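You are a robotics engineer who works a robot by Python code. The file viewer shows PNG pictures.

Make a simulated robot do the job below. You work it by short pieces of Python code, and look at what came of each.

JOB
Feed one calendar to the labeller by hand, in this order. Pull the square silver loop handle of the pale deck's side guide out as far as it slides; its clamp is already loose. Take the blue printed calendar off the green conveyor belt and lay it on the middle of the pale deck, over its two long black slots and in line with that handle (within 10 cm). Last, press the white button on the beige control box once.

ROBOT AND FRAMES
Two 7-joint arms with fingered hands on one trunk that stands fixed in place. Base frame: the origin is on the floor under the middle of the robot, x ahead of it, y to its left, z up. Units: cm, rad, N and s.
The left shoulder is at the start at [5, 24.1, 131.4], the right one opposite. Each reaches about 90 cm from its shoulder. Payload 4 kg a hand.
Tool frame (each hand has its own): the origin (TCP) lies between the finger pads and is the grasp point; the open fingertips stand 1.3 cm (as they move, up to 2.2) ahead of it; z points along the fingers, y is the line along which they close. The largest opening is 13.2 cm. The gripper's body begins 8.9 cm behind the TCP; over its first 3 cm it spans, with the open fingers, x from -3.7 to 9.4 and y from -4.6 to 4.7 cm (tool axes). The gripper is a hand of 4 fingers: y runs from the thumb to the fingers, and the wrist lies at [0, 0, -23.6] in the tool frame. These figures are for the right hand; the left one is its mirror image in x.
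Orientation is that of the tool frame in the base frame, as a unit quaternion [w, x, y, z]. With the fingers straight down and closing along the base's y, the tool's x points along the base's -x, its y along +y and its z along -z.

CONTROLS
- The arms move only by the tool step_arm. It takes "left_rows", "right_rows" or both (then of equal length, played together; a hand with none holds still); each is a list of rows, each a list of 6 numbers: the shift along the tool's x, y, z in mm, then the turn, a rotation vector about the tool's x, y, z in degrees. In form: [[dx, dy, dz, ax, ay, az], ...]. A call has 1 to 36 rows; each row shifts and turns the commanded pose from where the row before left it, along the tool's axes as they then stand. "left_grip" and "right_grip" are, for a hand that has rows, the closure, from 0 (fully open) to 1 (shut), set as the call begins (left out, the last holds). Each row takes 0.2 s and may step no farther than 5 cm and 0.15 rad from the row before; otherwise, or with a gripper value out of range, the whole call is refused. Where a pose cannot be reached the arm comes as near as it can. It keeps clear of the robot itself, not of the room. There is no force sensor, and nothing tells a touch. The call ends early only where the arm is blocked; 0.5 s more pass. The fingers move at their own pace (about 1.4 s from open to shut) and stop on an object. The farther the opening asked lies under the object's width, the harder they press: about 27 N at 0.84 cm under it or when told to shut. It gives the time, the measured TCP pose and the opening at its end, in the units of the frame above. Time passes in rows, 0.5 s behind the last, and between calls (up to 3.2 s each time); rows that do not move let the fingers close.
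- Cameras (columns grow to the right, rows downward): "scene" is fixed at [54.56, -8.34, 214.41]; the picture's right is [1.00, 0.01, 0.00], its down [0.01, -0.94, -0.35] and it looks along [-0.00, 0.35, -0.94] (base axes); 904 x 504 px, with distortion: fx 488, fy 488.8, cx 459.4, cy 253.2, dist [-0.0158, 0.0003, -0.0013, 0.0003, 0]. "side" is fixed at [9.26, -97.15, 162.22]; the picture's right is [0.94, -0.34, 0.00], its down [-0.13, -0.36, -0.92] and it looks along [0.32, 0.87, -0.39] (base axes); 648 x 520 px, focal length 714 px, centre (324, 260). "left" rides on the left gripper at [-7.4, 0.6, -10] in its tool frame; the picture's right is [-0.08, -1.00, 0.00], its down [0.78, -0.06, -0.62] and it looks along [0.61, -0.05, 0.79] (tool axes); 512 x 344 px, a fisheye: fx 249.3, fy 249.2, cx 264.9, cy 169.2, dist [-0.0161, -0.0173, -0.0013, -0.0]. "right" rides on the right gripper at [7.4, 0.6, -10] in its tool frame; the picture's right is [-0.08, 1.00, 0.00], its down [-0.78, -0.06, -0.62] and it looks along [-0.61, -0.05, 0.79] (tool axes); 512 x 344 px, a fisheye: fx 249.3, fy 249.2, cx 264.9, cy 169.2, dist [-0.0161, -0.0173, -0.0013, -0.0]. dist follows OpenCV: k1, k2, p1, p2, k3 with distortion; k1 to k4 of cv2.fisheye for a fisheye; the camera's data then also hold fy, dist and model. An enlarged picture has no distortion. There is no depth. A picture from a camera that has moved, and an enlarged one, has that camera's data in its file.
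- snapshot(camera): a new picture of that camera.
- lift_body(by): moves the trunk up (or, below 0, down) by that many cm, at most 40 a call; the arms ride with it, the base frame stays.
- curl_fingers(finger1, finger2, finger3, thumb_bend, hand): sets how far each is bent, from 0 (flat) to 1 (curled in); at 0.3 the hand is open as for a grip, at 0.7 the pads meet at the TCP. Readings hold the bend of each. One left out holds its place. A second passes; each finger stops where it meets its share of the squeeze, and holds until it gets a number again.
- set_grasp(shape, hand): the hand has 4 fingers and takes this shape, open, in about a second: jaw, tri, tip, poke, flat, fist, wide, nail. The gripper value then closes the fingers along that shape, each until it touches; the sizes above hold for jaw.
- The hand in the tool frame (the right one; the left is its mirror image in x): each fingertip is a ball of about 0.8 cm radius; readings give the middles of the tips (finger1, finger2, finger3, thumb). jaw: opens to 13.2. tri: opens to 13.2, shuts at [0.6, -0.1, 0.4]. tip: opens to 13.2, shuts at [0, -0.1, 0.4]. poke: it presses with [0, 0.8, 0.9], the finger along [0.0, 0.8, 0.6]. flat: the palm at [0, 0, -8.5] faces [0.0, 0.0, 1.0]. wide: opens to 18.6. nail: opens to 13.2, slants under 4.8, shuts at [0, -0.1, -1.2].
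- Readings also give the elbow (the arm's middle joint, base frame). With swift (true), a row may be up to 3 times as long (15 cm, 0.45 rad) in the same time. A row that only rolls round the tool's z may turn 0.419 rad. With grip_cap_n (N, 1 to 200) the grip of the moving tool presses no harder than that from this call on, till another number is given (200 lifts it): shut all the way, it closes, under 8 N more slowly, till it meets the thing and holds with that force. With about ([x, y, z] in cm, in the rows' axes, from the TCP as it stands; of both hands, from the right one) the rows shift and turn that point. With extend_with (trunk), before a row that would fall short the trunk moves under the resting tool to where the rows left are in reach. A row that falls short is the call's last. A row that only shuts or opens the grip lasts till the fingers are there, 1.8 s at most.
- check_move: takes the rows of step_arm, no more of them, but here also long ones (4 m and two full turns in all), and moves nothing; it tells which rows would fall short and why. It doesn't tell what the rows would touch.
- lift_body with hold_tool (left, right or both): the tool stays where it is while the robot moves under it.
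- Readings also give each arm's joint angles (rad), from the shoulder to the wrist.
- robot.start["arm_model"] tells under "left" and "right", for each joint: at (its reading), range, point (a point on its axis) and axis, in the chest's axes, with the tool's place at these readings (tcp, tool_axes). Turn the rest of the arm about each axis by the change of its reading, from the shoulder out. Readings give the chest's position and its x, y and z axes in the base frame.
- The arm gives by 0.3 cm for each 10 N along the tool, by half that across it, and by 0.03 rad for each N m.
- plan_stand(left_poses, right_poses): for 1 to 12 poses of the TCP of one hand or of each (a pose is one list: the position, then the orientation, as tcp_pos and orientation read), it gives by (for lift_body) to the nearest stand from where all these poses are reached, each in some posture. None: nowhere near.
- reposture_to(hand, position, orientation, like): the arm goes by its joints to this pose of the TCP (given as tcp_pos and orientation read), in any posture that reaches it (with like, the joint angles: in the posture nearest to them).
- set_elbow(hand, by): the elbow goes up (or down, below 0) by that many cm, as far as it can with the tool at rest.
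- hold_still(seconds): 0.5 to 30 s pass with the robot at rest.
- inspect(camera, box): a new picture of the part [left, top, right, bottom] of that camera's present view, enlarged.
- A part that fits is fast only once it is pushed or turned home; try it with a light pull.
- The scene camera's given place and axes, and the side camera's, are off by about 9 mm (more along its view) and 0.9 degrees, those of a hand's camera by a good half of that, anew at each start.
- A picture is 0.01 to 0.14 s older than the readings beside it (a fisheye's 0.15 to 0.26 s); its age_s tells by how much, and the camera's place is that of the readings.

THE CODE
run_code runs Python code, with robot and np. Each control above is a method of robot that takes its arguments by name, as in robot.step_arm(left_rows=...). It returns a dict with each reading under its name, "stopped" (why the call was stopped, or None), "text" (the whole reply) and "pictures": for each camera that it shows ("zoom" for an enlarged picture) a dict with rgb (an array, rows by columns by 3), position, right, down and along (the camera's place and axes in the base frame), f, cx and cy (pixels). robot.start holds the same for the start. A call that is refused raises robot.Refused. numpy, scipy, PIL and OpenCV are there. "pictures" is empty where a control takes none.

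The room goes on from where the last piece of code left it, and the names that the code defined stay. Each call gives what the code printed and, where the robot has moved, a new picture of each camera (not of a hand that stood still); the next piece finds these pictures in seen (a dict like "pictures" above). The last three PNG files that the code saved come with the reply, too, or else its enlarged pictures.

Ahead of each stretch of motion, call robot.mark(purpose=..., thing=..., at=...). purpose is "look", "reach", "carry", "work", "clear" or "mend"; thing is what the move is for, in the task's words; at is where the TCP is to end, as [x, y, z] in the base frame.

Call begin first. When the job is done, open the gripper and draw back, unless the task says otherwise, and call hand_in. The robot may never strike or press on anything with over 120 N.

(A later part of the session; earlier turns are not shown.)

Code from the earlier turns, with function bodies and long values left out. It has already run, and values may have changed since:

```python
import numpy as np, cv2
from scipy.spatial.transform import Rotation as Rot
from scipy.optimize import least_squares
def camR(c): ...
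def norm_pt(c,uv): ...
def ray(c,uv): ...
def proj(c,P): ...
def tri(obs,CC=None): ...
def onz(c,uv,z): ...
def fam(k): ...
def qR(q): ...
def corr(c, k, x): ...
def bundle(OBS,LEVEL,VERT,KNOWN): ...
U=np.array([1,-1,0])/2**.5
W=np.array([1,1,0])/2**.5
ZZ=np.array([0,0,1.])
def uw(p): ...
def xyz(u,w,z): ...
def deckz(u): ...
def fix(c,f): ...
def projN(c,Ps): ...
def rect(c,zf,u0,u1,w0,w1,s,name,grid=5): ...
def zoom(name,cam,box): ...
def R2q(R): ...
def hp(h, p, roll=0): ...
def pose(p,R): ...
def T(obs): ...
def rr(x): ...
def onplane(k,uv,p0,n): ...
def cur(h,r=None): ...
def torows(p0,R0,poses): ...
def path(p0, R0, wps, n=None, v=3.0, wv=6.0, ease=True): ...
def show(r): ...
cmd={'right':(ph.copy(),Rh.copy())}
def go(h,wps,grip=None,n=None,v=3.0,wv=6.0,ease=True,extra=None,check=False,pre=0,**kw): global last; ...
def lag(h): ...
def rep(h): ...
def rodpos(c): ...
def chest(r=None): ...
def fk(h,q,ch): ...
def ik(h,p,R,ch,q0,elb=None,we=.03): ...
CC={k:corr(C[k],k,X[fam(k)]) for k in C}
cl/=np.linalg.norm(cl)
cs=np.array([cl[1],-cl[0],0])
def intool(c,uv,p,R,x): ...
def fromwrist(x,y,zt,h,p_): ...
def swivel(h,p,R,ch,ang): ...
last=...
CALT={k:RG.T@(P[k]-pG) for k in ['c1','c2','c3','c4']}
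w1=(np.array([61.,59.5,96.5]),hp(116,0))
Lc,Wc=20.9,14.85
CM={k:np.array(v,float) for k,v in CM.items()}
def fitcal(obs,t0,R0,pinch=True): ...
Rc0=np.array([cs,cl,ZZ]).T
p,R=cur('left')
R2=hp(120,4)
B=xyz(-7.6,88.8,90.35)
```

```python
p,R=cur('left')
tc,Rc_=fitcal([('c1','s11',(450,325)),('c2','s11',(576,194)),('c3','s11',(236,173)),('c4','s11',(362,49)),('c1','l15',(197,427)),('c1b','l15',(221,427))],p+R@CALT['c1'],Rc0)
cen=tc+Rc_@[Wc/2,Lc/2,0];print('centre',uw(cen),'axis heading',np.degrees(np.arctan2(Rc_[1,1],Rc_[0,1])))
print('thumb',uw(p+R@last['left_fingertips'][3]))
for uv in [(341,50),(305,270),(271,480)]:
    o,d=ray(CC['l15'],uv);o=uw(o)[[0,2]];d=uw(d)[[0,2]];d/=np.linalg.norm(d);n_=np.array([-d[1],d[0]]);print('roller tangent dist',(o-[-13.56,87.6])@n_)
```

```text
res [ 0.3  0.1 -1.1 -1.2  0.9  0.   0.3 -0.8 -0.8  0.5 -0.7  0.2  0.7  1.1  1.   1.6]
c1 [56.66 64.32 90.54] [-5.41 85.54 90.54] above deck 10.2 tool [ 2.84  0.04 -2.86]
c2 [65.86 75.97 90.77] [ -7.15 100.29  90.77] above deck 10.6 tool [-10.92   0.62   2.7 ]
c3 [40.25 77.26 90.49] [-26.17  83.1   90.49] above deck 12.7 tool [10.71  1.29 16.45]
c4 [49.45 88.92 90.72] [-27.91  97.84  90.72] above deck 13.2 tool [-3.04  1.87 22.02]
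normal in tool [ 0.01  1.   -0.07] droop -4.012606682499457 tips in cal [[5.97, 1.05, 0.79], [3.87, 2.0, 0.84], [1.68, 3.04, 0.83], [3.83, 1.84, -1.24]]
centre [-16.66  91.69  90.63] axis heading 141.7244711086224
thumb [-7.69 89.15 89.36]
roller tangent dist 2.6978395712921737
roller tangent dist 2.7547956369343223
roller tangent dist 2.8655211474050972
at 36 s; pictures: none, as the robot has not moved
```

```python
cl2=Rc_[:,1].copy();cl2[2]=0;cl2/=np.linalg.norm(cl2)
G2=cmd['left'][0]+cl2*2.15
robot.mark(purpose='mend',thing='blue printed calendar',at=G2.tolist())
go('left',[(G2,R2)],grip=0.83,n=4,pre=2);rep('left')
last=robot.step_arm(left_rows=[[0]*6],left_grip=1.0);rep('left');print(last['left_elbow'],last['left_joint angles'])
zoom('l16','left',[170,20,400,290]);zoom('s12','scene',[400,80,540,210]);
```

```text
t 38.7 None uw [-9.61 88.68 90.44] lag [0.13 0.13 0.09] [-0.23  0.02  0.  ] open 2.26 bend [0.63, 0.63, 0.63, 0.63] tips [[-2.35, 1.91, 0.54], [0.02, 1.96, 0.54], [2.27, 1.9, 0.53], [-0.03, -2.1, 0.21]]
t 40.0 None uw [-9.61 88.62 90.41] lag [0.13 0.07 0.06] [-0.38  0.02 -0.04] open 0.56 bend [0.68, 0.68, 0.68, 0.69] tips [[-2.22, 1.09, 0.54], [-0.02, 0.96, 0.49], [2.33, 1.11, 0.57], [0.01, -1.03, 0.3]]
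[48.15, 37.48, 114.11] [2.707, 0.374, -0.291, 1.363, -1.44, -1.508, 2.435]
at 40 s; pictures: scene, left, side, 140_zoom.png, 141_zoom.png
```

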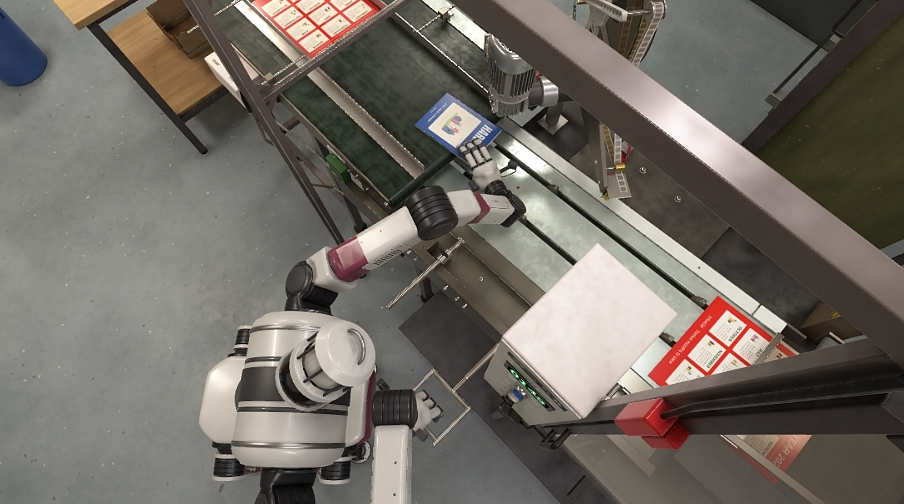

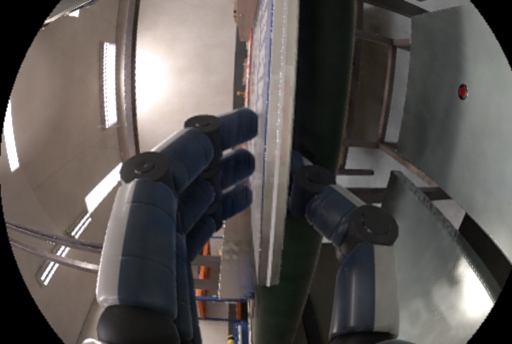

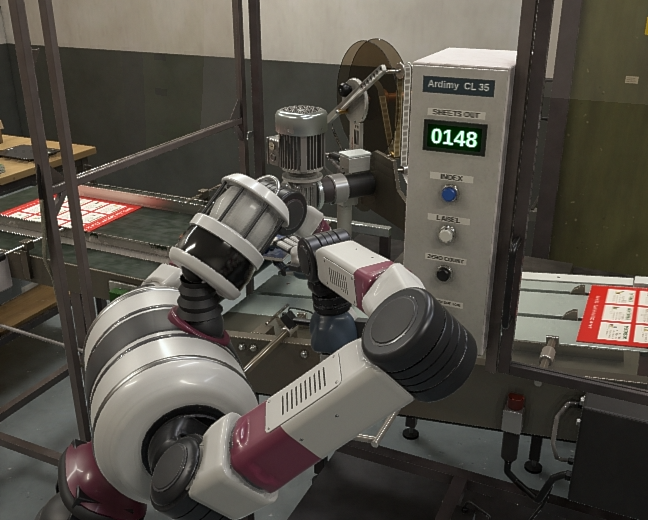

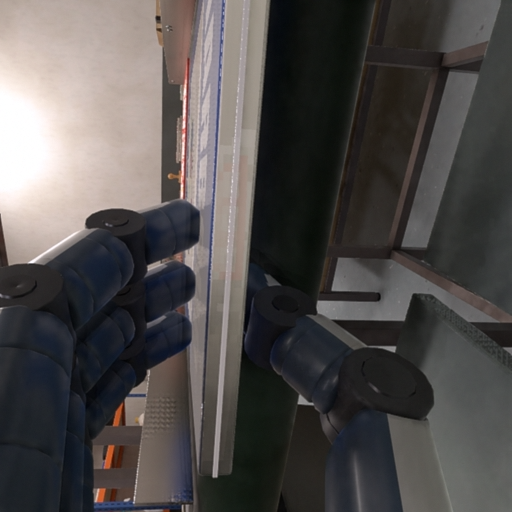

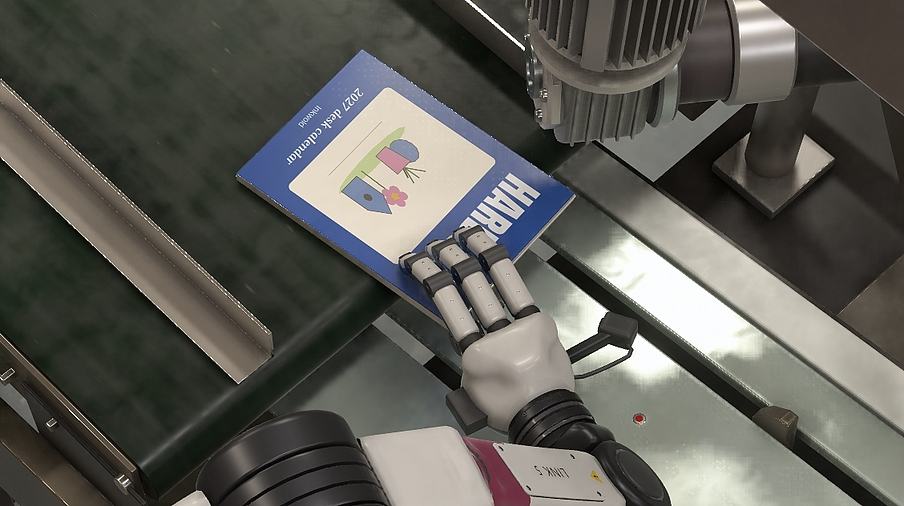

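```python
pG,RG=cur('left')
CALT={k:RG.T@(tc+Rc_@CM[k]-pG) for k in CM}
w0=(pG+[.5,-1,2.6],hp(120,1));w1=(np.array([60.,61,97.8]),hp(115,-3))
mid=[(66,37,98,92,-2),(61,35,97.5,60,0),(61,33,97,35,2)]
wp=[w0,w1]+[fromwrist(*m) for m in mid]+[([84,38,95],hp(23,5)),([85.3,39,89],hp(23,15)),([85.3,39,88],hp(23,40))]
go('left',wp,n=36,ease=False,check=True)
```

```text
36 every row is in reach
left fingertips at the last pose, as now bent (base frame): [[87.3, 37.2, 88.5], [86.4, 39.3, 88.5], [85.5, 41.5, 88.5], [85.0, 38.8, 87.0]]
at 40 s; pictures: scene, side
```

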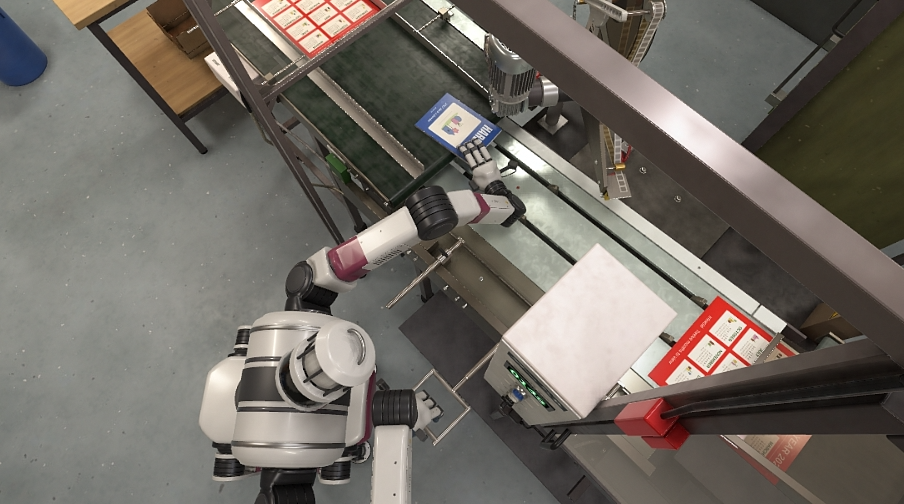

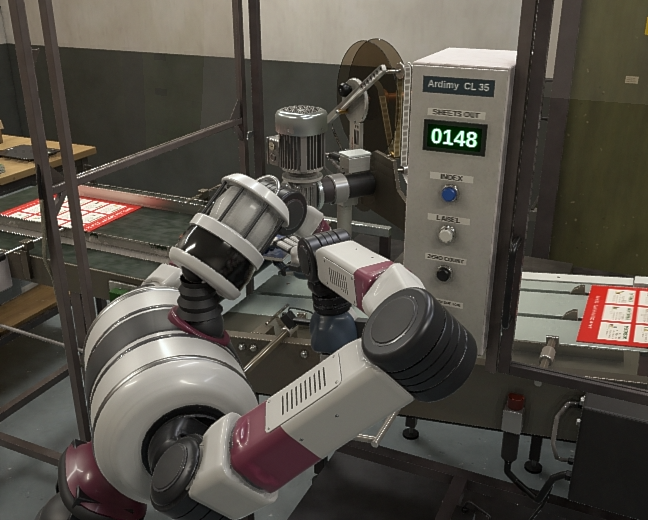

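```python
robot.mark(purpose='carry',thing='blue printed calendar',at=[85.3,39,88])
go('left',[w0,w1],n=9);rep('left');print(last['left_elbow'],last['left_joint angles'])
zoom('l17','left',[170,20,400,290]);zoom('s13','scene',[400,80,540,210]);
```

```text
t 42.3 None uw [-0.49 85.73 97.86] lag [0.21 0.17 0.06] [-0.23 -0.33 -0.06] open 0.57 bend [0.68, 0.68, 0.68, 0.69] tips [[-2.22, 1.09, 0.54], [-0.02, 1.16, 0.57], [2.36, 1.17, 0.59], [-0.04, -0.89, 0.21]]
[48.37, 30.69, 117.91] [2.815, 0.171, -0.253, 1.475, -1.435, -1.63, 2.405]
at 42 s; pictures: scene, left, side, 146_zoom.png, 147_zoom.png
```

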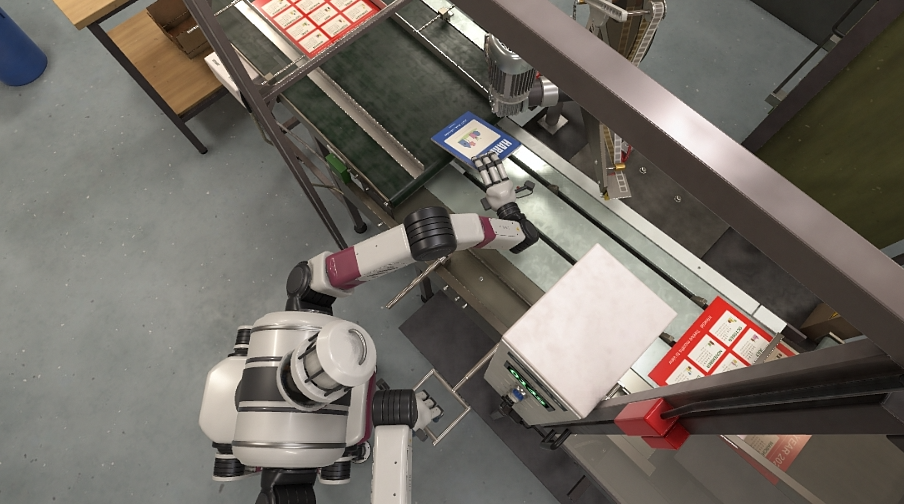

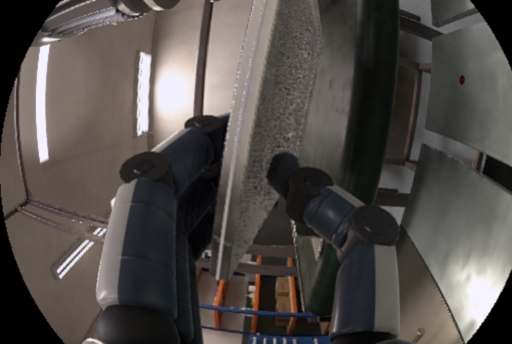

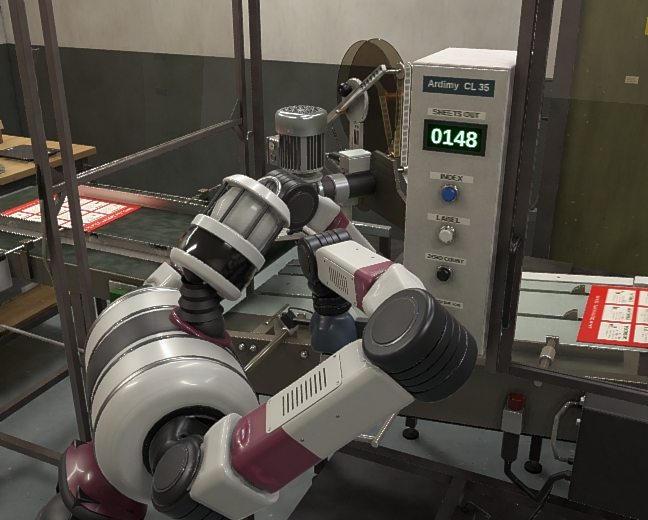

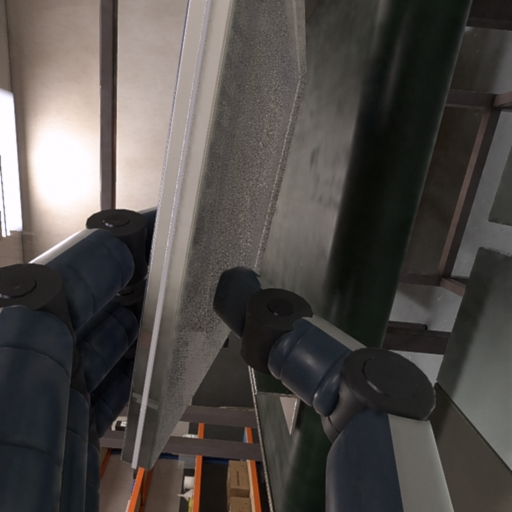

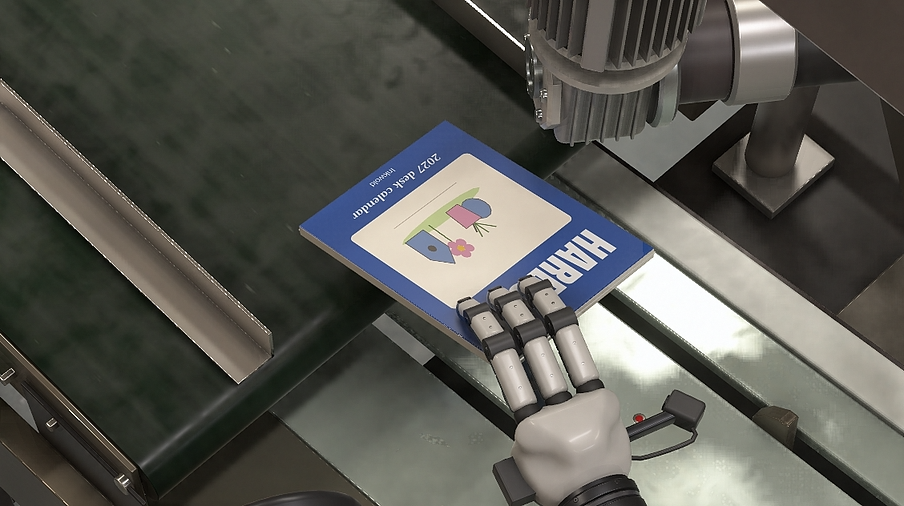

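```python
p,R=cur('left')
tc,Rc_=fitcal([('c2','s13',(654,249)),('c3','s13',(299,227)),('c4','s13',(446,121)),('c1','l17',(121,458)),('c1b','l17',(152,468)),('c4b','l17',(306,75))],p+R@CALT['c1'],Rc0)
tT=R.T@(tc-p);RT=R.T@Rc_
print(tT,RT)
```

```text
res [-0.2 -1.6  1.5 -1.8  0.9 -1.3  1.1  0.4 -1.2  0.5  1.4  2.2 -0.3  0.2  0.2  0.8]
c1 [60.21 56.03 99.64] [ 2.96 82.2  99.64] above deck 18.3 tool [ 2.11  2.03 -4.35]
c2 [70.75 66.42 98.3 ] [ 3.06 96.99 98.3 ] above deck 16.9 tool [-11.79   0.4    0.6 ]
c3 [45.65 70.16 94.62] [-17.33  81.89  94.62] above deck 15.8 tool [ 9.45 -4.05 14.25]
c4 [56.18 80.54 93.27] [-17.22  96.68  93.27] above deck 14.4 tool [-4.45 -5.68 19.2 ]
normal in tool [-0.    0.95  0.31] droop 18.11259341688738 tips in cal [[5.79, 3.11, 0.63], [3.73, 3.89, 0.7], [1.51, 4.74, 0.72], [3.86, 4.16, -1.36]]
[ 2.11  2.03 -4.35] [[-0.94  0.35 -0.  ]
 [-0.11 -0.29  0.95]
 [ 0.33  0.89  0.31]]
at 42 s; pictures: none, as the robot has not moved
```

```python
inc=np.radians(7.1);UD=U*np.cos(inc)+ZZ*np.sin(inc);ND=-U*np.sin(inc)+ZZ*np.cos(inc)
RD=np.array([UD,W,ND]).T   # deck frame
def dz(u): return deckz(u)+0.4
def deckpt(u,w,h=0): return xyz(u,w,dz(u))+ND*h
def height(p): return (p-deckpt(30,90))@ND
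def handfor(uc,wfar,alpha,h):
    Rc=RD@Rot.from_euler('x',-alpha,degrees=True).as_matrix()
    t=deckpt(uc,wfar,h)-Rc@np.array([Wc/2,Lc,-.8])
    Rh_=Rc@RT.T
    return t-Rh_@tT,Rh_
def boxdist(q):
    u,w,z=uw(q);d=np.array([max(40.1-u,0,u-55),max(45.6-w,0,w-65.6),max(98.7-z,0)]);return np.linalg.norm(d)
def audit(poses):
    for p_,R_ in poses:
        cs_={k:p_+R_@(tT+RT@CM[k]) for k in ['c2','c3b','c4b']}
        wr=p_-R_[:,2]*23.6;cam=p_+R_@[-9.4,.6,-10]
        print('tcp',uw(p_).round(0),'hd',round(np.degrees(np.arctan2(R_[1,2],R_[0,2]))),'c3',cs_['c3b'].round(0),uw(cs_['c3b']).round(0)[:2],round(height(cs_['c3b']),1),'c4',cs_['c4b'].round(0),uw(cs_['c4b']).round(0)[:2],round(height(cs_['c4b']),1),'wr',wr.round(0),'box',round(boxdist(wr)),round(boxdist(cam)),round(boxdist(cs_['c2'])))
hover=handfor(35.5,101.5,30,2.5)
mid=[(66,37,97.5,92,1),(61,34,97,60,4),(61,32,96.8,36,7)]
wp=[fromwrist(*m) for m in mid]+[hover]
poses=path(*cmd['left'],wp,v=3,wv=5.5);print(len(poses));audit(poses[::2]+poses[-1:])
td=handfor(36,103.8,32,0)
rows=torows(*cmd['left'],poses+[td,(deckpt(34,91,7),RD@Rot.from_euler('z',45,degrees=True).as_matrix()@hp(24.5,45))])
print(robot.check_move(left_rows=rows)['text'])
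```

```text
23
tcp [-0. 86. 98.] hd 113 c3 [46. 70. 94.] [-17.  83.] 15.4 c4 [57. 80. 92.] [-16.  97.] 13.9 wr [70. 39. 97.] box 22 37 48
tcp [ 1. 87. 98.] hd 106 c3 [49. 72. 93.] [-16.  85.] 15.0 c4 [61. 81. 92.] [-14. 100.] 13.2 wr [69. 38. 97.] box 21 36 47
tcp [ 2. 88. 98.] hd 98 c3 [52. 73. 93.] [-15.  89.] 14.4 c4 [65. 80. 91.] [-11. 103.] 12.2 wr [67. 37. 98.] box 21 34 45
tcp [ 4. 89. 97.] hd 89 c3 [57. 74. 92.] [-13.  93.] 13.6 c4 [70. 79. 91.] [ -6. 106.] 11.1 wr [66. 37. 98.] box 21 32 43
tcp [ 6. 90. 97.] hd 79 c3 [61. 74. 92.] [-9. 96.] 12.8 c4 [76. 77. 90.] [ -0. 108.] 9.9 wr [64. 36. 98.] box 21 29 40
tcp [10. 90. 97.] hd 69 c3 [67. 73. 92.] [-4. 99.] 11.8 c4 [82. 72. 90.] [  7. 109.] 8.5 wr [62. 35. 98.] box 21 26 36
tcp [14. 90. 97.] hd 58 c3 [73. 70. 91.] [  2. 101.] 10.7 c4 [87. 67. 89.] [ 14. 109.] 7.1 wr [61. 34. 99.] box 21 22 31
tcp [19. 90. 97.] hd 48 c3 [79. 66. 91.] [  9. 103.] 9.4 c4 [92. 61. 89.] [ 22. 108.] 5.6 wr [61. 33. 99.] box 20 19 27
tcp [23. 89. 97.] hd 38 c3 [84. 62. 90.] [ 16. 103.] 8.2 c4 [97. 54. 88.] [ 30. 106.] 4.2 wr [ 61.  32. 100.] box 20 15 23
tcp [27. 88. 97.] hd 32 c3 [88. 58. 89.] [ 21. 103.] 6.1 c4 [99. 49. 88.] [ 36. 105.] 3.4 wr [ 61.  31. 100.] box 19 13 21
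tcp [29. 87. 96.] hd 27 c3 [90. 55. 87.] [ 25. 102.] 4.0 c4 [101.  45.  88.] [ 40. 103.] 2.8 wr [62. 31. 99.] box 18 11 19
tcp [30. 87. 95.] hd 24 c3 [91. 52. 86.] [ 28. 101.] 2.5 c4 [102.  42.  88.] [ 43. 101.] 2.5 wr [61. 30. 99.] box 18 10 18
tcp [30. 87. 95.] hd 24 c3 [91. 52. 86.] [ 28. 101.] 2.5 c4 [102.  42.  88.] [ 43. 101.] 2.5 wr [61. 30. 99.] box 18 10 18
left hand would fall short: row 14, 15, 16, 17, 18, 19, 20, 21, 22, 23, 24, 25 (row 14: joint 1, 7 at its end (1 is at the shoulder); short by 2.0 cm and 0.087 rad; another posture of the arm reaches the last pose; with extend_with the robot looks for a place from which the rows are in reach)
left fingertips at the last pose, as now bent (base frame): [[89.8, 39.2, 92.1], [89.0, 41.3, 91.8], [88.1, 43.4, 91.5], [87.5, 40.5, 90.5]]
at 42 s; pictures: scene, side
```

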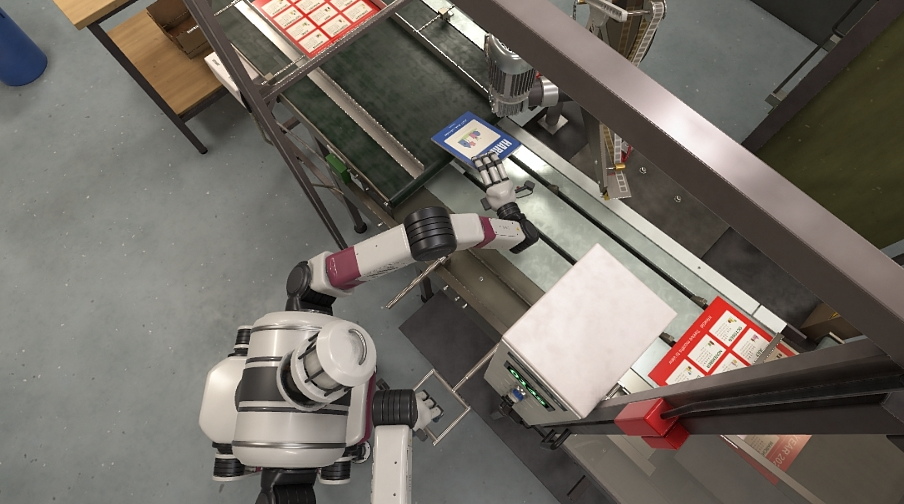

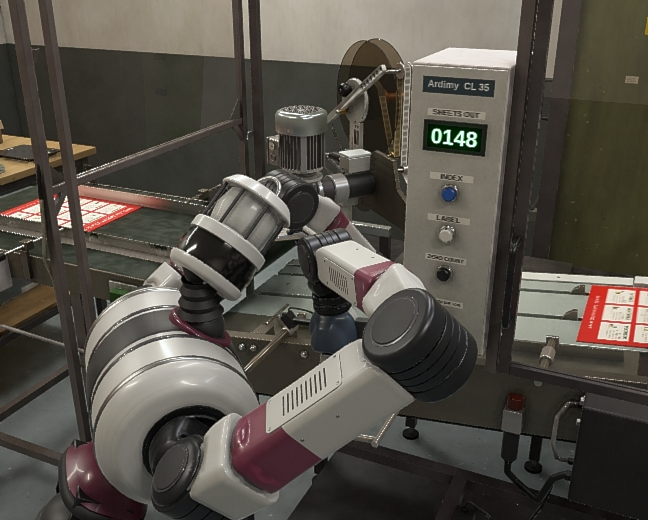

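```python
print('post',T([('d7',(320,480)),('s5',(145,125)),('r5',(237,108))]))
ch=chest();q0=np.array(last['left_joint angles'])
pf,Rf,_=fk('left',q0,ch);print('fk err',pf-cur('left')[0])
for tgt,Rt,ang in [(xyz(9,84.5,98.5),hp(82,2),42),(xyz(14,84,98.5),hp(65,4),48)]:
    qa,e,el=ik('left',tgt,Rt,ch,q0,swivel('left',tgt,Rt,ch,ang),we=.05);print(qa,e,el)
    audit([fk('left',q0+(qa-q0)*a,ch)[:2] for a in np.linspace(0,1,7)])
```

```text
post (array([ -3.78, 122.36,  76.24]), array([83.85, 89.19, 76.24]), array([0.21, 0.08, 0.17]))
fk err [-0.01 -0.07  0.05]
[ 2.97 -0.22 -0.37  1.88 -1.57 -1.07  2.64] 0.16218700343258863 [ 45.18  17.75 122.35]
tcp [-0. 86. 98.] hd 115 c3 [46. 70. 94.] [-17.  82.] 15.7 c4 [56. 80. 93.] [-17.  97.] 14.3 wr [70. 39. 97.] box 22 38 48
tcp [ 1. 86. 98.] hd 108 c3 [49. 70. 94.] [-15.  84.] 15.5 c4 [60. 80. 93.] [-14.  99.] 14.1 wr [69. 37. 97.] box 20 35 46
tcp [ 3. 86. 98.] hd 102 c3 [51. 71. 94.] [-14.  86.] 15.4 c4 [64. 78. 93.] [-10. 101.] 13.7 wr [68. 36. 97.] box 19 33 44
tcp [ 5. 86. 98.] hd 96 c3 [54. 70. 94.] [-12.  88.] 15.1 c4 [67. 77. 93.] [ -7. 102.] 13.2 wr [67. 34. 98.] box 18 30 41
tcp [ 7. 86. 99.] hd 91 c3 [56. 70. 94.] [-10.  89.] 14.7 c4 [70. 75. 92.] [ -4. 102.] 12.6 wr [66. 32. 98.] box 17 28 39
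tcp [ 8. 85. 98.] hd 86 c3 [57. 69. 94.] [-8. 90.] 14.3 c4 [72. 73. 92.] [ -1. 103.] 11.8 wr [65. 31. 99.] box 17 26 37
tcp [ 9. 85. 98.] hd 82 c3 [59. 68. 93.] [-7. 90.] 13.7 c4 [73. 71. 91.] [  1. 102.] 11.0 wr [63. 30. 99.] box 17 24 35
[ 2.97 -0.4  -0.46  2.01 -1.84 -0.81  2.92] 0.6471335066583409 [ 43.95  11.94 121.27]
tcp [-0. 86. 98.] hd 115 c3 [46. 70. 94.] [-17.  82.] 15.7 c4 [56. 80. 93.] [-17.  97.] 14.3 wr [70. 39. 97.] box 22 38 48
tcp [ 3. 87. 99.] hd 104 c3 [51. 71. 95.] [-14.  86.] 16.0 c4 [63. 80. 94.] [-12. 101.] 14.9 wr [69. 37. 97.] box 20 34 45
tcp [ 6. 88. 99.] hd 94 c3 [56. 72. 95.] [-11.  90.] 16.1 c4 [69. 78. 95.] [ -6. 104.] 14.9 wr [67. 34. 97.] box 18 31 41
tcp [ 9. 88. 99.] hd 85 c3 [60. 71. 95.] [-8. 93.] 15.7 c4 [75. 75. 95.] [ -0. 106.] 14.3 wr [66. 33. 97.] box 17 27 38
tcp [11. 87. 99.] hd 77 c3 [64. 70. 95.] [-4. 94.] 14.9 c4 [78. 71. 94.] [  5. 106.] 13.0 wr [64. 31. 98.] box 17 24 34
tcp [13. 86. 99.] hd 70 c3 [66. 68. 94.] [-2. 95.] 13.7 c4 [81. 68. 93.] [  9. 105.] 11.2 wr [62. 30. 98.] box 17 21 31
tcp [14. 84. 98.] hd 66 c3 [67. 66. 93.] [ 0. 94.] 12.3 c4 [81. 65. 91.] [ 12. 103.] 9.0 wr [60. 28. 99.] box 18 19 28
at 42 s; pictures: none, as the robot has not moved
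```

```python
seed=np.array([2.85,.75,.4,1.8,-2.1,-1.85,2.4])
for tgt,Rt,ang in [(xyz(4,86,99),hp(98,0),30),(xyz(9,85.5,99),hp(82,2),42),(xyz(14,85,98.5),hp(65,4),50)]:
    qa,e,el=ik('left',tgt,Rt,ch,seed,swivel('left',tgt,Rt,ch,ang),we=.05);print(qa,e,el)
    audit([fk('left',q0+(qa-q0)*a,ch)[:2] for a in np.linspace(0,1,7)])
```

```text
[ 2.95  0.53  0.22  1.68 -1.98 -1.91  2.38] 7.567798758399919e-05 [ 43.04  40.83 119.07]
tcp [-0. 86. 98.] hd 115 c3 [46. 70. 94.] [-17.  82.] 15.7 c4 [56. 80. 93.] [-17.  97.] 14.3 wr [70. 39. 97.] box 22 38 48
tcp [-0. 86. 97.] hd 112 c3 [46. 70. 94.] [-17.  82.] 15.5 c4 [57. 80. 92.] [-16.  97.] 13.5 wr [69. 39. 96.] box 22 37 48
tcp [ 0. 86. 97.] hd 110 c3 [47. 70. 94.] [-17.  83.] 15.2 c4 [58. 80. 91.] [-15.  98.] 12.9 wr [69. 38. 96.] box 21 36 47
tcp [ 1. 86. 97.] hd 107 c3 [48. 71. 93.] [-16.  84.] 15.1 c4 [60. 79. 91.] [-14.  98.] 12.4 wr [68. 37. 96.] box 20 35 46
tcp [ 2. 86. 97.] hd 104 c3 [49. 71. 93.] [-15.  85.] 15.0 c4 [61. 79. 91.] [-12.  99.] 12.3 wr [68. 36. 97.] box 20 34 45
tcp [ 3. 86. 98.] hd 101 c3 [51. 71. 94.] [-14.  86.] 15.1 c4 [63. 78. 92.] [-10. 100.] 12.6 wr [67. 36. 98.] box 19 33 44
tcp [ 4. 86. 99.] hd 98 c3 [52. 71. 94.] [-13.  87.] 15.5 c4 [65. 77. 93.] [ -8. 101.] 13.3 wr [67. 35. 99.] box 18 31 42
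[ 2.96  0.65  0.4   1.85 -2.24 -1.93  2.31] 7.776218815811888e-05 [ 41.2   43.94 118.24]
tcp [-0. 86. 98.] hd 115 c3 [46. 70. 94.] [-17.  82.] 15.7 c4 [56. 80. 93.] [-17.  97.] 14.3 wr [70. 39. 97.] box 22 38 48
tcp [ 0. 86. 97.] hd 110 c3 [47. 70. 93.] [-17.  83.] 15.0 c4 [58. 80. 91.] [-16.  97.] 12.4 wr [69. 38. 96.] box 21 37 47
tcp [ 1. 86. 96.] hd 105 c3 [48. 71. 93.] [-16.  84.] 14.3 c4 [60. 79. 89.] [-14.  98.] 10.8 wr [68. 37. 95.] box 21 35 46
tcp [ 3. 86. 95.] hd 100 c3 [51. 71. 92.] [-14.  86.] 13.6 c4 [63. 78. 88.] [-11. 100.] 9.5 wr [67. 36. 95.] box 19 33 44
tcp [ 5. 86. 96.] hd 94 c3 [53. 71. 92.] [-12.  88.] 13.2 c4 [67. 76. 88.] [ -7. 101.] 9.0 wr [66. 34. 96.] box 18 30 41
tcp [ 7. 86. 97.] hd 88 c3 [56. 70. 92.] [-10.  89.] 13.3 c4 [70. 74. 90.] [ -3. 102.] 9.6 wr [65. 32. 98.] box 17 27 38
tcp [ 9. 85. 99.] hd 82 c3 [59. 69. 94.] [-7. 91.] 14.2 c4 [74. 72. 92.] [  1. 103.] 11.4 wr [ 64.  31. 100.] box 17 25 35
[ 2.97  0.75  0.5   2.   -2.47 -1.84  2.22] 8.147052953672917e-05 [ 39.63  46.55 116.95]
tcp [-0. 86. 98.] hd 115 c3 [46. 70. 94.] [-17.  82.] 15.7 c4 [56. 80. 93.] [-17.  97.] 14.3 wr [70. 39. 97.] box 22 38 48
tcp [ 0. 86. 96.] hd 108 c3 [47. 71. 93.] [-17.  84.] 14.4 c4 [58. 80. 90.] [-15.  98.] 11.1 wr [68. 38. 95.] box 22 36 47
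tcp [ 2. 86. 94.] hd 101 c3 [50. 72. 91.] [-15.  86.] 12.7 c4 [62. 79. 87.] [-12. 100.] 8.0 wr [67. 37. 94.] box 21 34 45
tcp [ 4. 87. 93.] hd 92 c3 [54. 72. 90.] [-13.  88.] 11.2 c4 [67. 77. 85.] [ -7. 101.] 5.6 wr [65. 35. 94.] box 20 31 42
tcp [ 8. 86. 93.] hd 83 c3 [58. 71. 89.] [-9. 91.] 10.2 c4 [72. 74. 85.] [ -1. 103.] 4.6 wr [64. 32. 96.] box 18 27 38
tcp [11. 86. 95.] hd 74 c3 [63. 69. 90.] [-4. 93.] 10.4 c4 [77. 69. 86.] [  5. 104.] 5.5 wr [62. 30. 98.] box 18 23 33
tcp [14. 85. 99.] hd 65 c3 [67. 67. 93.] [ 0. 95.] 12.4 c4 [82. 65. 91.] [ 12. 104.] 9.0 wr [ 60.  29. 100.] box 18 19 28
at 42 s; pictures: none, as the robot has not moved
```

```python
tgt,Rt=xyz(4,86,99.3),hp(98,0)
qa,e,el=ik('left',tgt,Rt,ch,seed,swivel('left',tgt,Rt,ch,33),we=.05);print(qa,e,el)
robot.mark(purpose='carry',thing='blue printed calendar',at=[85.3,39,88])
last=robot.reposture_to(hand='left',position=tgt.tolist(),orientation=[float(a) for a in R2q(Rt)],like=qa.tolist());show(last)
cmd['left']=(tgt,Rt)
zoom('l18','left',[170,20,400,290]);zoom('s14','scene',[420,90,560,220]);
wp=[(xyz(13,84,98),hp(66,4)),(xyz(23,84,97),hp(40,7)),hover]
poses=path(*cmd['left'],wp,v=3,wv=5.5);print(len(poses));audit(poses[::2]+poses[-1:])
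rows=torows(*cmd['left'],poses+[td,(deckpt(34,91,7),RD@Rot.from_euler('z',45,degrees=True).as_matrix()@hp(24.5,45))])
print(robot.check_move(left_rows=rows)['text'])
p,R=cur('left')
for k in ['c1','c2','c3','c4','c4b']: q=p+R@(tT+RT@CM[k]);print(k,proj(CC['l18'],q),proj(CC['s14'],q))
```

```text
[ 2.94  0.56  0.26  1.68 -2.02 -1.95  2.36] 7.642600019358322e-05 [ 42.69  41.78 118.62]
t 44.3 stopped None
left [63.66 58.03 99.14] uw [ 3.98 86.05 99.14] z [-0.14  0.99  0.  ] y [ 0. -0.  1.] open 0.58 bend [0.68, 0.68, 0.68, 0.69] 
   q [2.953, 0.496, 0.19, 1.67, -1.951, -1.888, 2.388] elbow [43.04, 39.98, 119.23] 
   tips [[-2.22, 1.09, 0.54], [-0.04, 1.1, 0.55], [2.24, 1.1, 0.62], [-0.04, -0.89, 0.21]]
right [45.44 -6.84 97.18] uw [36.97 27.29 97.18] z [ 0.09 -0.09 -0.99] y [ 0.7   0.71 -0.  ] open 6.55 bend [0.5, 0.5, 0.5, 0.5] 
   q [2.957, 0.456, 1.496, 2.143, -0.909, -1.536, 0.829] elbow [42.21, -36.64, 122.78] 
   tips [[2.32, 4.11, 0.49], [-0.07, 4.13, 0.46], [-2.25, 4.11, 0.55], [-0.03, -4.36, 0.33]]
chest [17.78, 0.02, 101.27]
19
tcp [ 5. 86. 99.] hd 96 c3 [53. 70. 94.] [-12.  87.] 15.5 c4 [66. 77. 93.] [ -7. 101.] 13.2 wr [66. 34. 99.] box 18 30 41
tcp [ 6. 85. 99.] hd 89 c3 [55. 70. 94.] [-10.  89.] 14.8 c4 [69. 75. 92.] [ -4. 102.] 12.3 wr [64. 32. 99.] box 18 28 38
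tcp [ 8. 85. 99.] hd 81 c3 [59. 69. 93.] [-7. 90.] 13.9 c4 [73. 72. 91.] [  1. 102.] 11.0 wr [62. 31. 99.] box 18 25 35
tcp [11. 84. 98.] hd 71 c3 [63. 68. 93.] [-3. 92.] 12.7 c4 [78. 68. 91.] [  7. 103.] 9.5 wr [ 60.  29. 100.] box 18 21 31
tcp [15. 84. 98.] hd 61 c3 [68. 65. 92.] [ 2. 94.] 11.4 c4 [83. 63. 90.] [ 14. 103.] 7.8 wr [ 58.  28. 100.] box 19 18 26
tcp [19. 84. 97.] hd 50 c3 [74. 62. 91.] [ 8. 96.] 10.0 c4 [88. 57. 89.] [ 22. 102.] 6.2 wr [ 58.  28. 100.] box 19 14 22
tcp [23. 84. 97.] hd 40 c3 [80. 59. 91.] [15. 98.] 8.5 c4 [92. 52. 88.] [ 29. 102.] 4.5 wr [ 58.  28. 100.] box 19 12 19
tcp [26. 85. 96.] hd 34 c3 [84. 56. 89.] [20. 99.] 6.0 c4 [96. 47. 88.] [ 35. 101.] 3.5 wr [ 59.  29. 100.] box 19 11 18
tcp [29. 86. 96.] hd 28 c3 [88. 54. 87.] [ 25. 101.] 3.9 c4 [100.  44.  88.] [ 39. 101.] 2.9 wr [60. 29. 99.] box 18 10 18
tcp [30. 87. 95.] hd 24 c3 [91. 52. 86.] [ 28. 101.] 2.5 c4 [102.  42.  88.] [ 43. 101.] 2.5 wr [61. 30. 99.] box 18 10 18
tcp [30. 87. 95.] hd 24 c3 [91. 52. 86.] [ 28. 101.] 2.5 c4 [102.  42.  88.] [ 43. 101.] 2.5 wr [61. 30. 99.] box 18 10 18
every row is in reach
left fingertips at the last pose, as now bent (base frame): [[89.7, 39.3, 92.2], [88.8, 41.4, 91.8], [87.9, 43.5, 91.6], [87.4, 40.6, 90.6]]
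c1 [121.29 456.95] [457.25 348.46]
c2 [ 222.57 -284.5 ] [645.37 274.65]
c3 [247.86 283.49] [314.28 174.52]
c4 [294.32  81.6 ] [490.88 111.51]
c4b [305.89  83.19] [490.52 120.38]
at 44 s; pictures: scene, left, side, 152_zoom.png, 153_zoom.png
```

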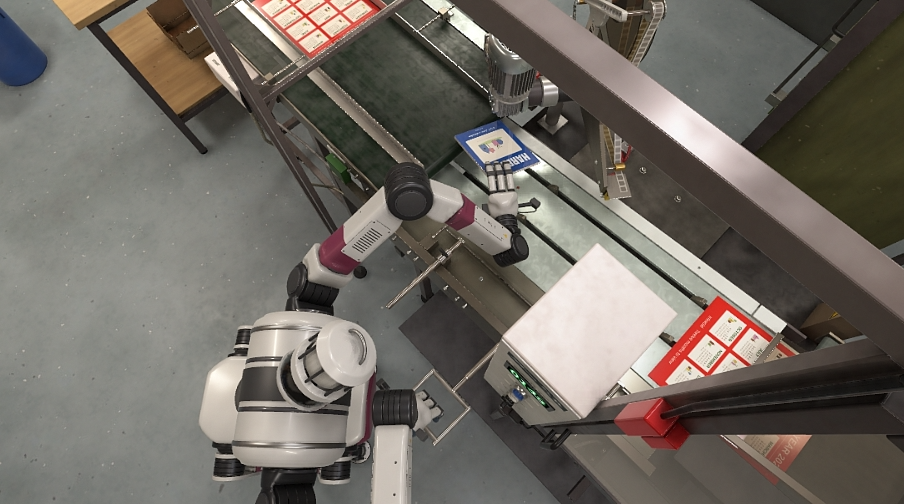

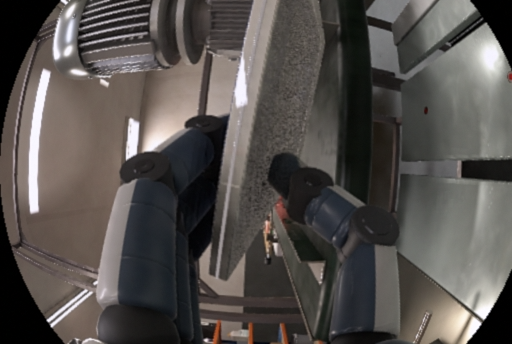

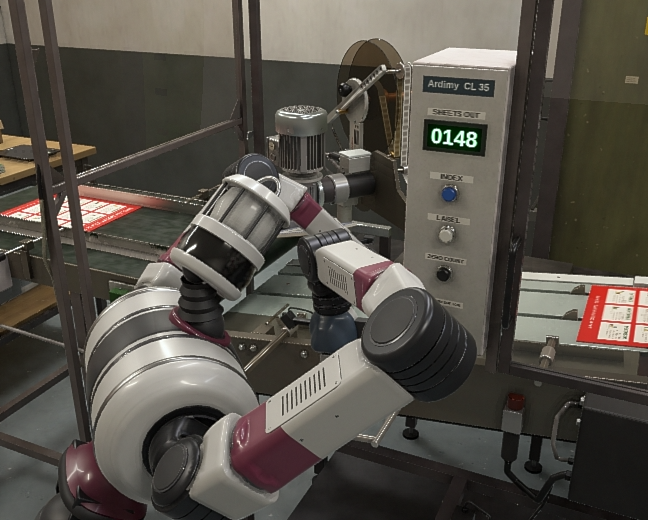

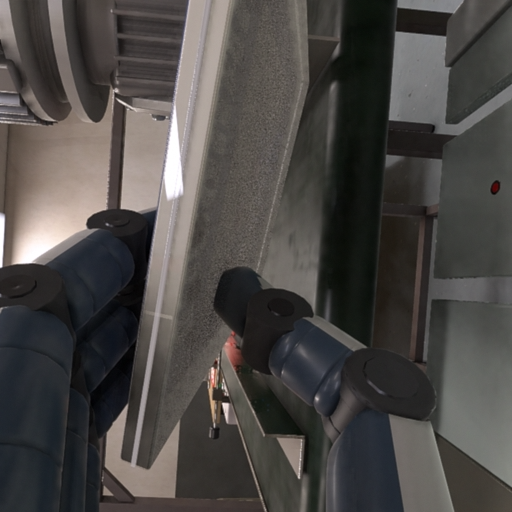

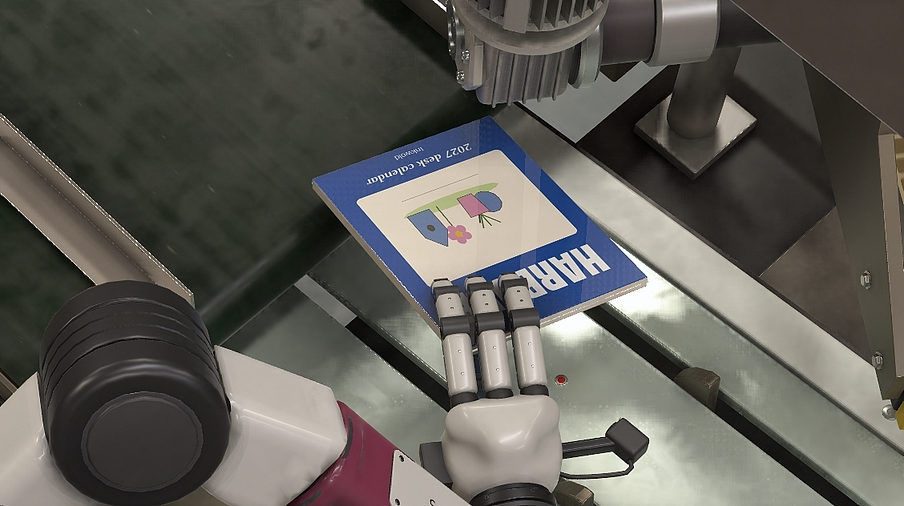

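```python
robot.mark(purpose='carry',thing='blue printed calendar',at=td[0].tolist())
last=robot.step_arm(left_rows=torows(*cmd['left'],poses));cmd['left']=poses[-1];show(last);print(lag('left'))
zoom('l19','left',[170,0,470,300]);zoom('s15','scene',[520,150,700,290]);
p,R=cur('left')
for k in ['c1','c2','c3','c4','c4b']: q=p+R@(tT+RT@CM[k]);print(k,proj(CC['l19'],q),proj(CC['s15'],q))
```

```text
t 49.3 stopped None
left [82.95 39.9  95.26] uw [30.44 86.87 95.26] z [ 0.91  0.4  -0.13] y [-0.    0.32  0.95] open 0.52 bend [0.69, 0.69, 0.69, 0.69] 
   q [2.964, 0.724, 0.443, 1.943, -2.857, -1.168, 2.517] elbow [40.41, 45.69, 116.86] 
   tips [[-2.36, 1.04, 0.33], [-0.07, 1.05, 0.49], [2.29, 0.98, 0.49], [0.0, -0.93, 0.32]]
right [45.48 -6.87 97.2 ] uw [37.02 27.3  97.2 ] z [ 0.09 -0.09 -0.99] y [ 0.7   0.71 -0.  ] open 6.55 bend [0.5, 0.5, 0.5, 0.5] 
   q [2.965, 0.457, 1.508, 2.142, -0.904, -1.546, 0.833] elbow [42.29, -36.57, 122.13] 
   tips [[2.32, 4.11, 0.49], [-0.07, 4.13, 0.46], [-2.25, 4.11, 0.55], [-0.03, -4.36, 0.33]]
chest [18.05, 0.01, 101.08]
(array([ 0.08,  0.13, -0.11]), array([ 0.14, -0.09,  0.21]))
c1 [105.53 442.06] [241.61 296.87]
c2 [154.03  90.57] [405.15 430.65]
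c3 [164.92 361.12] [383.85 212.61]
c4 [186.9  266.37] [536.26 329.33]
c4b [192.33 267.11] [530.74 336.72]
at 49 s; pictures: scene, left, side, 157_zoom.png, 158_zoom.png
```

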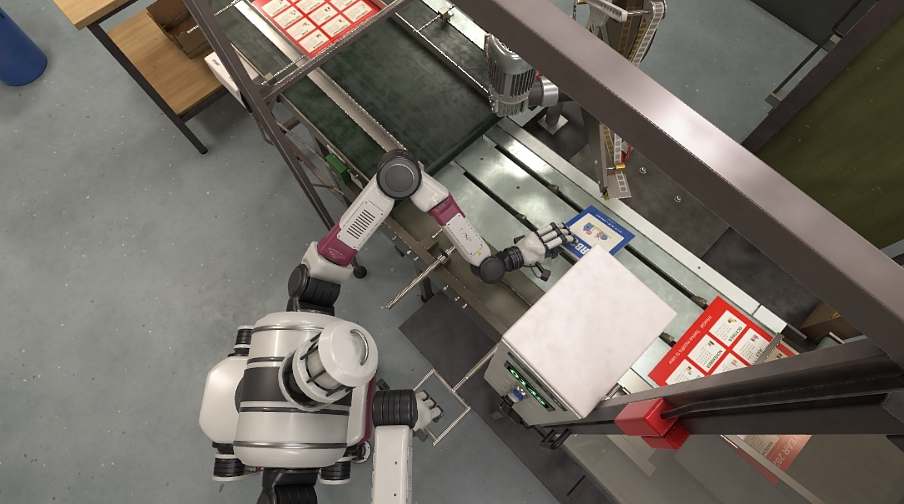

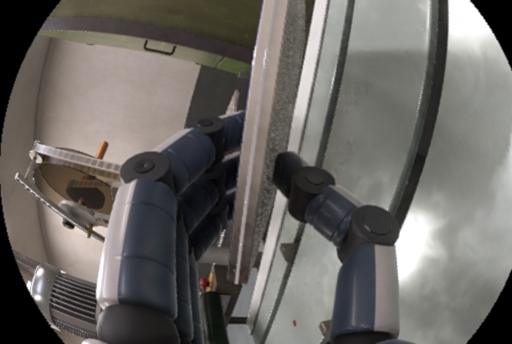

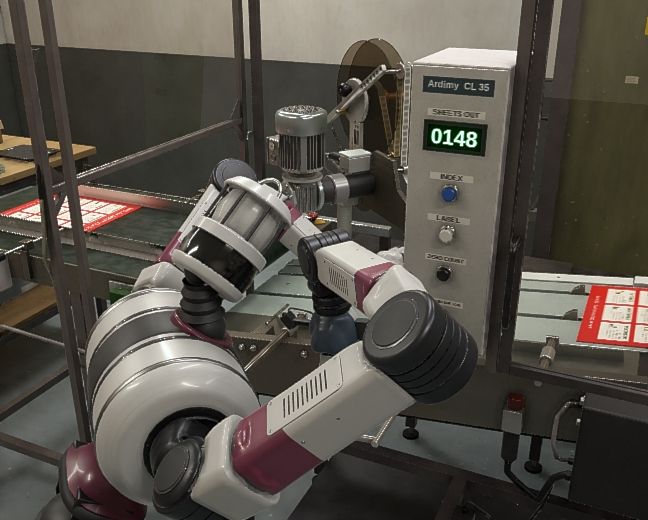

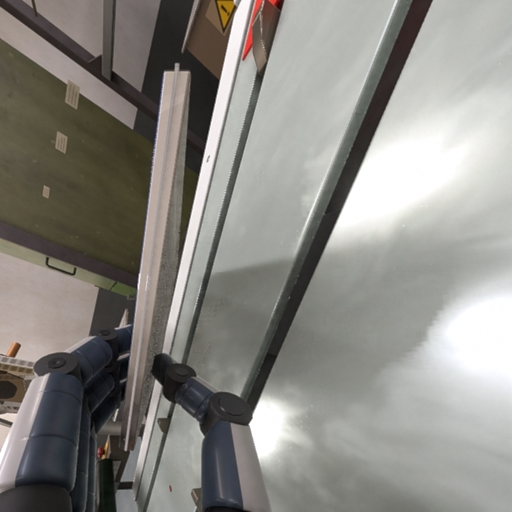

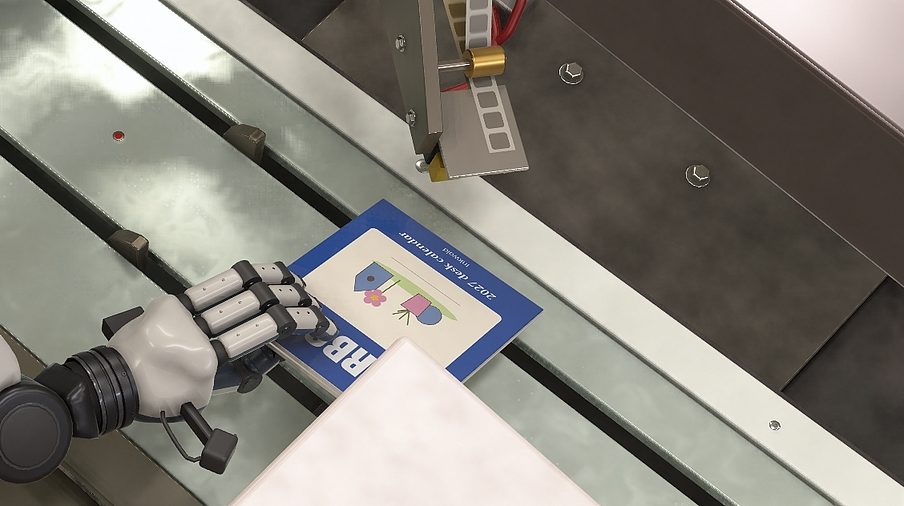

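```python
tc,Rc_=fitcal([('c3','s15',(384,199)),('c4','s15',(543,310)),('c2','l19',(165,71)),('c2b','l19',(190,72)),('c1','l19',(119,448)),('c1b','l19',(135,451))],p+R@tT,R@RT)
tT=R.T@(tc-p);RT=R.T@Rc_
print('cal in deck frame',np.degrees(Rot.from_matrix(RD.T@Rc_).as_euler('ZXY')))
d0=deckpt(30,90)
for nm,uv in [('far slot near edge',(503,355)),('far slot far edge',(519,339)),('far guide foot',(600,330)),('far guide foot',(330,118)),('near slot near',(150,285)),('near slot far',(160,264))]:
    print(nm,uw(onplane('s15',uv,d0,ND)))
for nm,uv in [('near slot near',(343,212)),('near slot far',(308,215)),('far slot near',(210,275)),('far slot far',(204,270))]:
    print(nm,uw(onplane('l19',uv,d0,ND)))
print(rodpos(zoom('s6','scene',[385,195,535,320])))
```

```text
res [ 0.3  0.1  1.2 -0.9 -0.   0.3 -0.1 -0.3 -1.1 -0.1 -2.2  0.2  1.1  1.3  0.8  2.6]
c1 [77.83 39.63 96.67] [27.01 83.05 96.67] above deck 12.3 tool [ 1.54  1.25 -4.94]
c2 [88.7  29.74 98.75] [41.7  83.75 98.75] above deck 12.5 tool [-12.17   0.08   0.64]
c3 [91.55 52.95 88.24] [ 27.3  102.17  88.24] above deck 3.8 tool [ 9.56 -2.52 13.99]
c4 [102.43  43.05  90.32] [ 41.98 102.87  90.32] above deck 4.1 tool [-4.16 -3.68 19.57]
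normal in tool [-0.    0.98  0.2 ] droop 11.334139674504488 tips in cal [[5.6, 3.31, 0.84], [3.54, 4.33, 0.88], [1.37, 5.25, 0.8], [3.57, 4.56, -1.1]]
cal in deck frame [  2.26 -23.7   -1.07]
far slot near edge [ 42.09 100.17  85.46]
far slot far edge [ 42.1  102.11  85.46]
far guide foot [ 46.   106.99  85.95]
far guide foot [ 18.4  107.76  82.51]
near slot near [18.41 85.82 82.51]
near slot far [17.68 87.79 82.42]
near slot near [44.28 86.13 85.73]
near slot far [45.01 88.54 85.82]
far slot near [ 42.23 100.17  85.48]
far slot far [ 43.17 102.26  85.59]
(np.float64(4.0), 0.96)
at 49 s; pictures: 160_zoom.png
```

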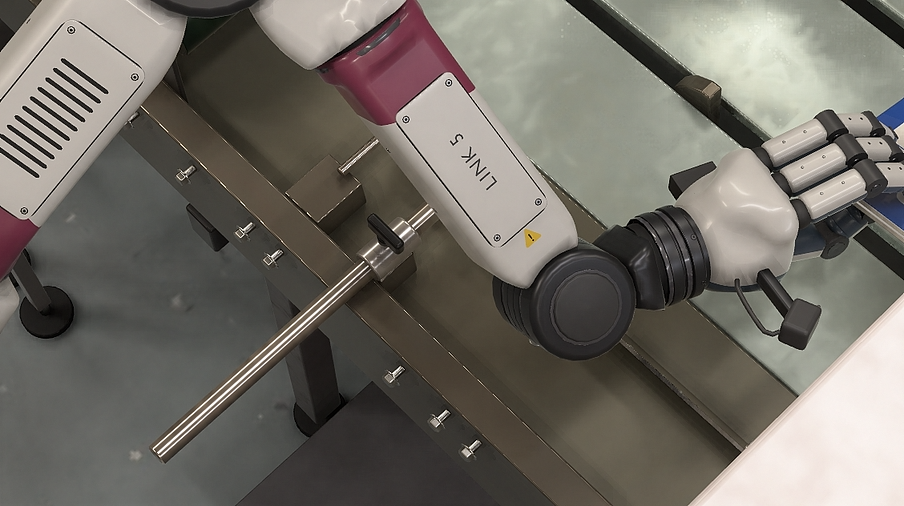

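```python
td=handfor(36.2,104.2,32,-0.3)
Rdk=RD@Rot.from_euler('z',45,degrees=True).as_matrix()   # base-like frame tilted with the deck
R36=Rdk@hp(25,36)
Eb=deckpt(36.2-Wc/2+1.9,84.0,5.75)
rel=(Eb-R36@np.array([0,-5.0,-3.7]),R36)
wd=(rel[0]-W*3.8,R36)
up=(wd[0]-W*3-U*3+ZZ*9,R36)
for nm,(p_,R_) in [('td',td),('rel',rel),('wd',wd),('up',up)]:
    print(nm,uw(p_),'h',round(height(p_),2),'thumb open h',round(height(p_+R_@[0,-7.6,.4])-.8,2),uw(p_+R_@[0,-7.6,.4]),'finger',uw(p_+R_@[-2.3,7.4,.5]),'cam',uw(p_+R_@[-9.4,.6,-10]),'wrist',uw(p_-23.6*R_[:,2]))
pA=path(*cmd['left'],[td],n=6);pB=path(*td,[rel],n=9);pC=path(*rel,[wd],n=9,ease=False);pD=path(*wd,[up],n=5)
print(robot.check_move(left_rows=torows(*cmd['left'],pA+pB+pC+pD))['text'])
```

```text
td [31.06 90.25 93.22] h 9.07 thumb open h 1.1 [32.69 87.81 86.2 ] finger [ 31.89  92.66 100.56] cam [35.21 78.71 99.41] wrist [21.36 69.66 99.46]
rel [31.75 89.57 91.85] h 7.62 thumb open h 0.44 [31.13 85.68 85.34] finger [34.8  93.26 97.97] cam [37.1  79.09 98.93] wrist [ 23.55  71.63 104.81]
wd [31.75 85.77 91.85] h 7.62 thumb open h 0.44 [31.13 81.88 85.34] finger [34.8  89.46 97.97] cam [37.1  75.29 98.93] wrist [ 23.55  67.83 104.81]
up [ 28.75  82.77 100.85] h 16.92 thumb open h 9.74 [28.13 78.88 94.34] finger [ 31.8   86.46 106.97] cam [ 34.1   72.29 107.93] wrist [ 20.55  64.83 113.81]
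every row is in reach
left fingertips at the last pose, as now bent (base frame): [[80.6, 36.6, 101.8], [79.7, 38.7, 101.5], [78.7, 40.8, 101.2], [78.6, 38.0, 99.9]]
at 49 s; pictures: scene, side
```

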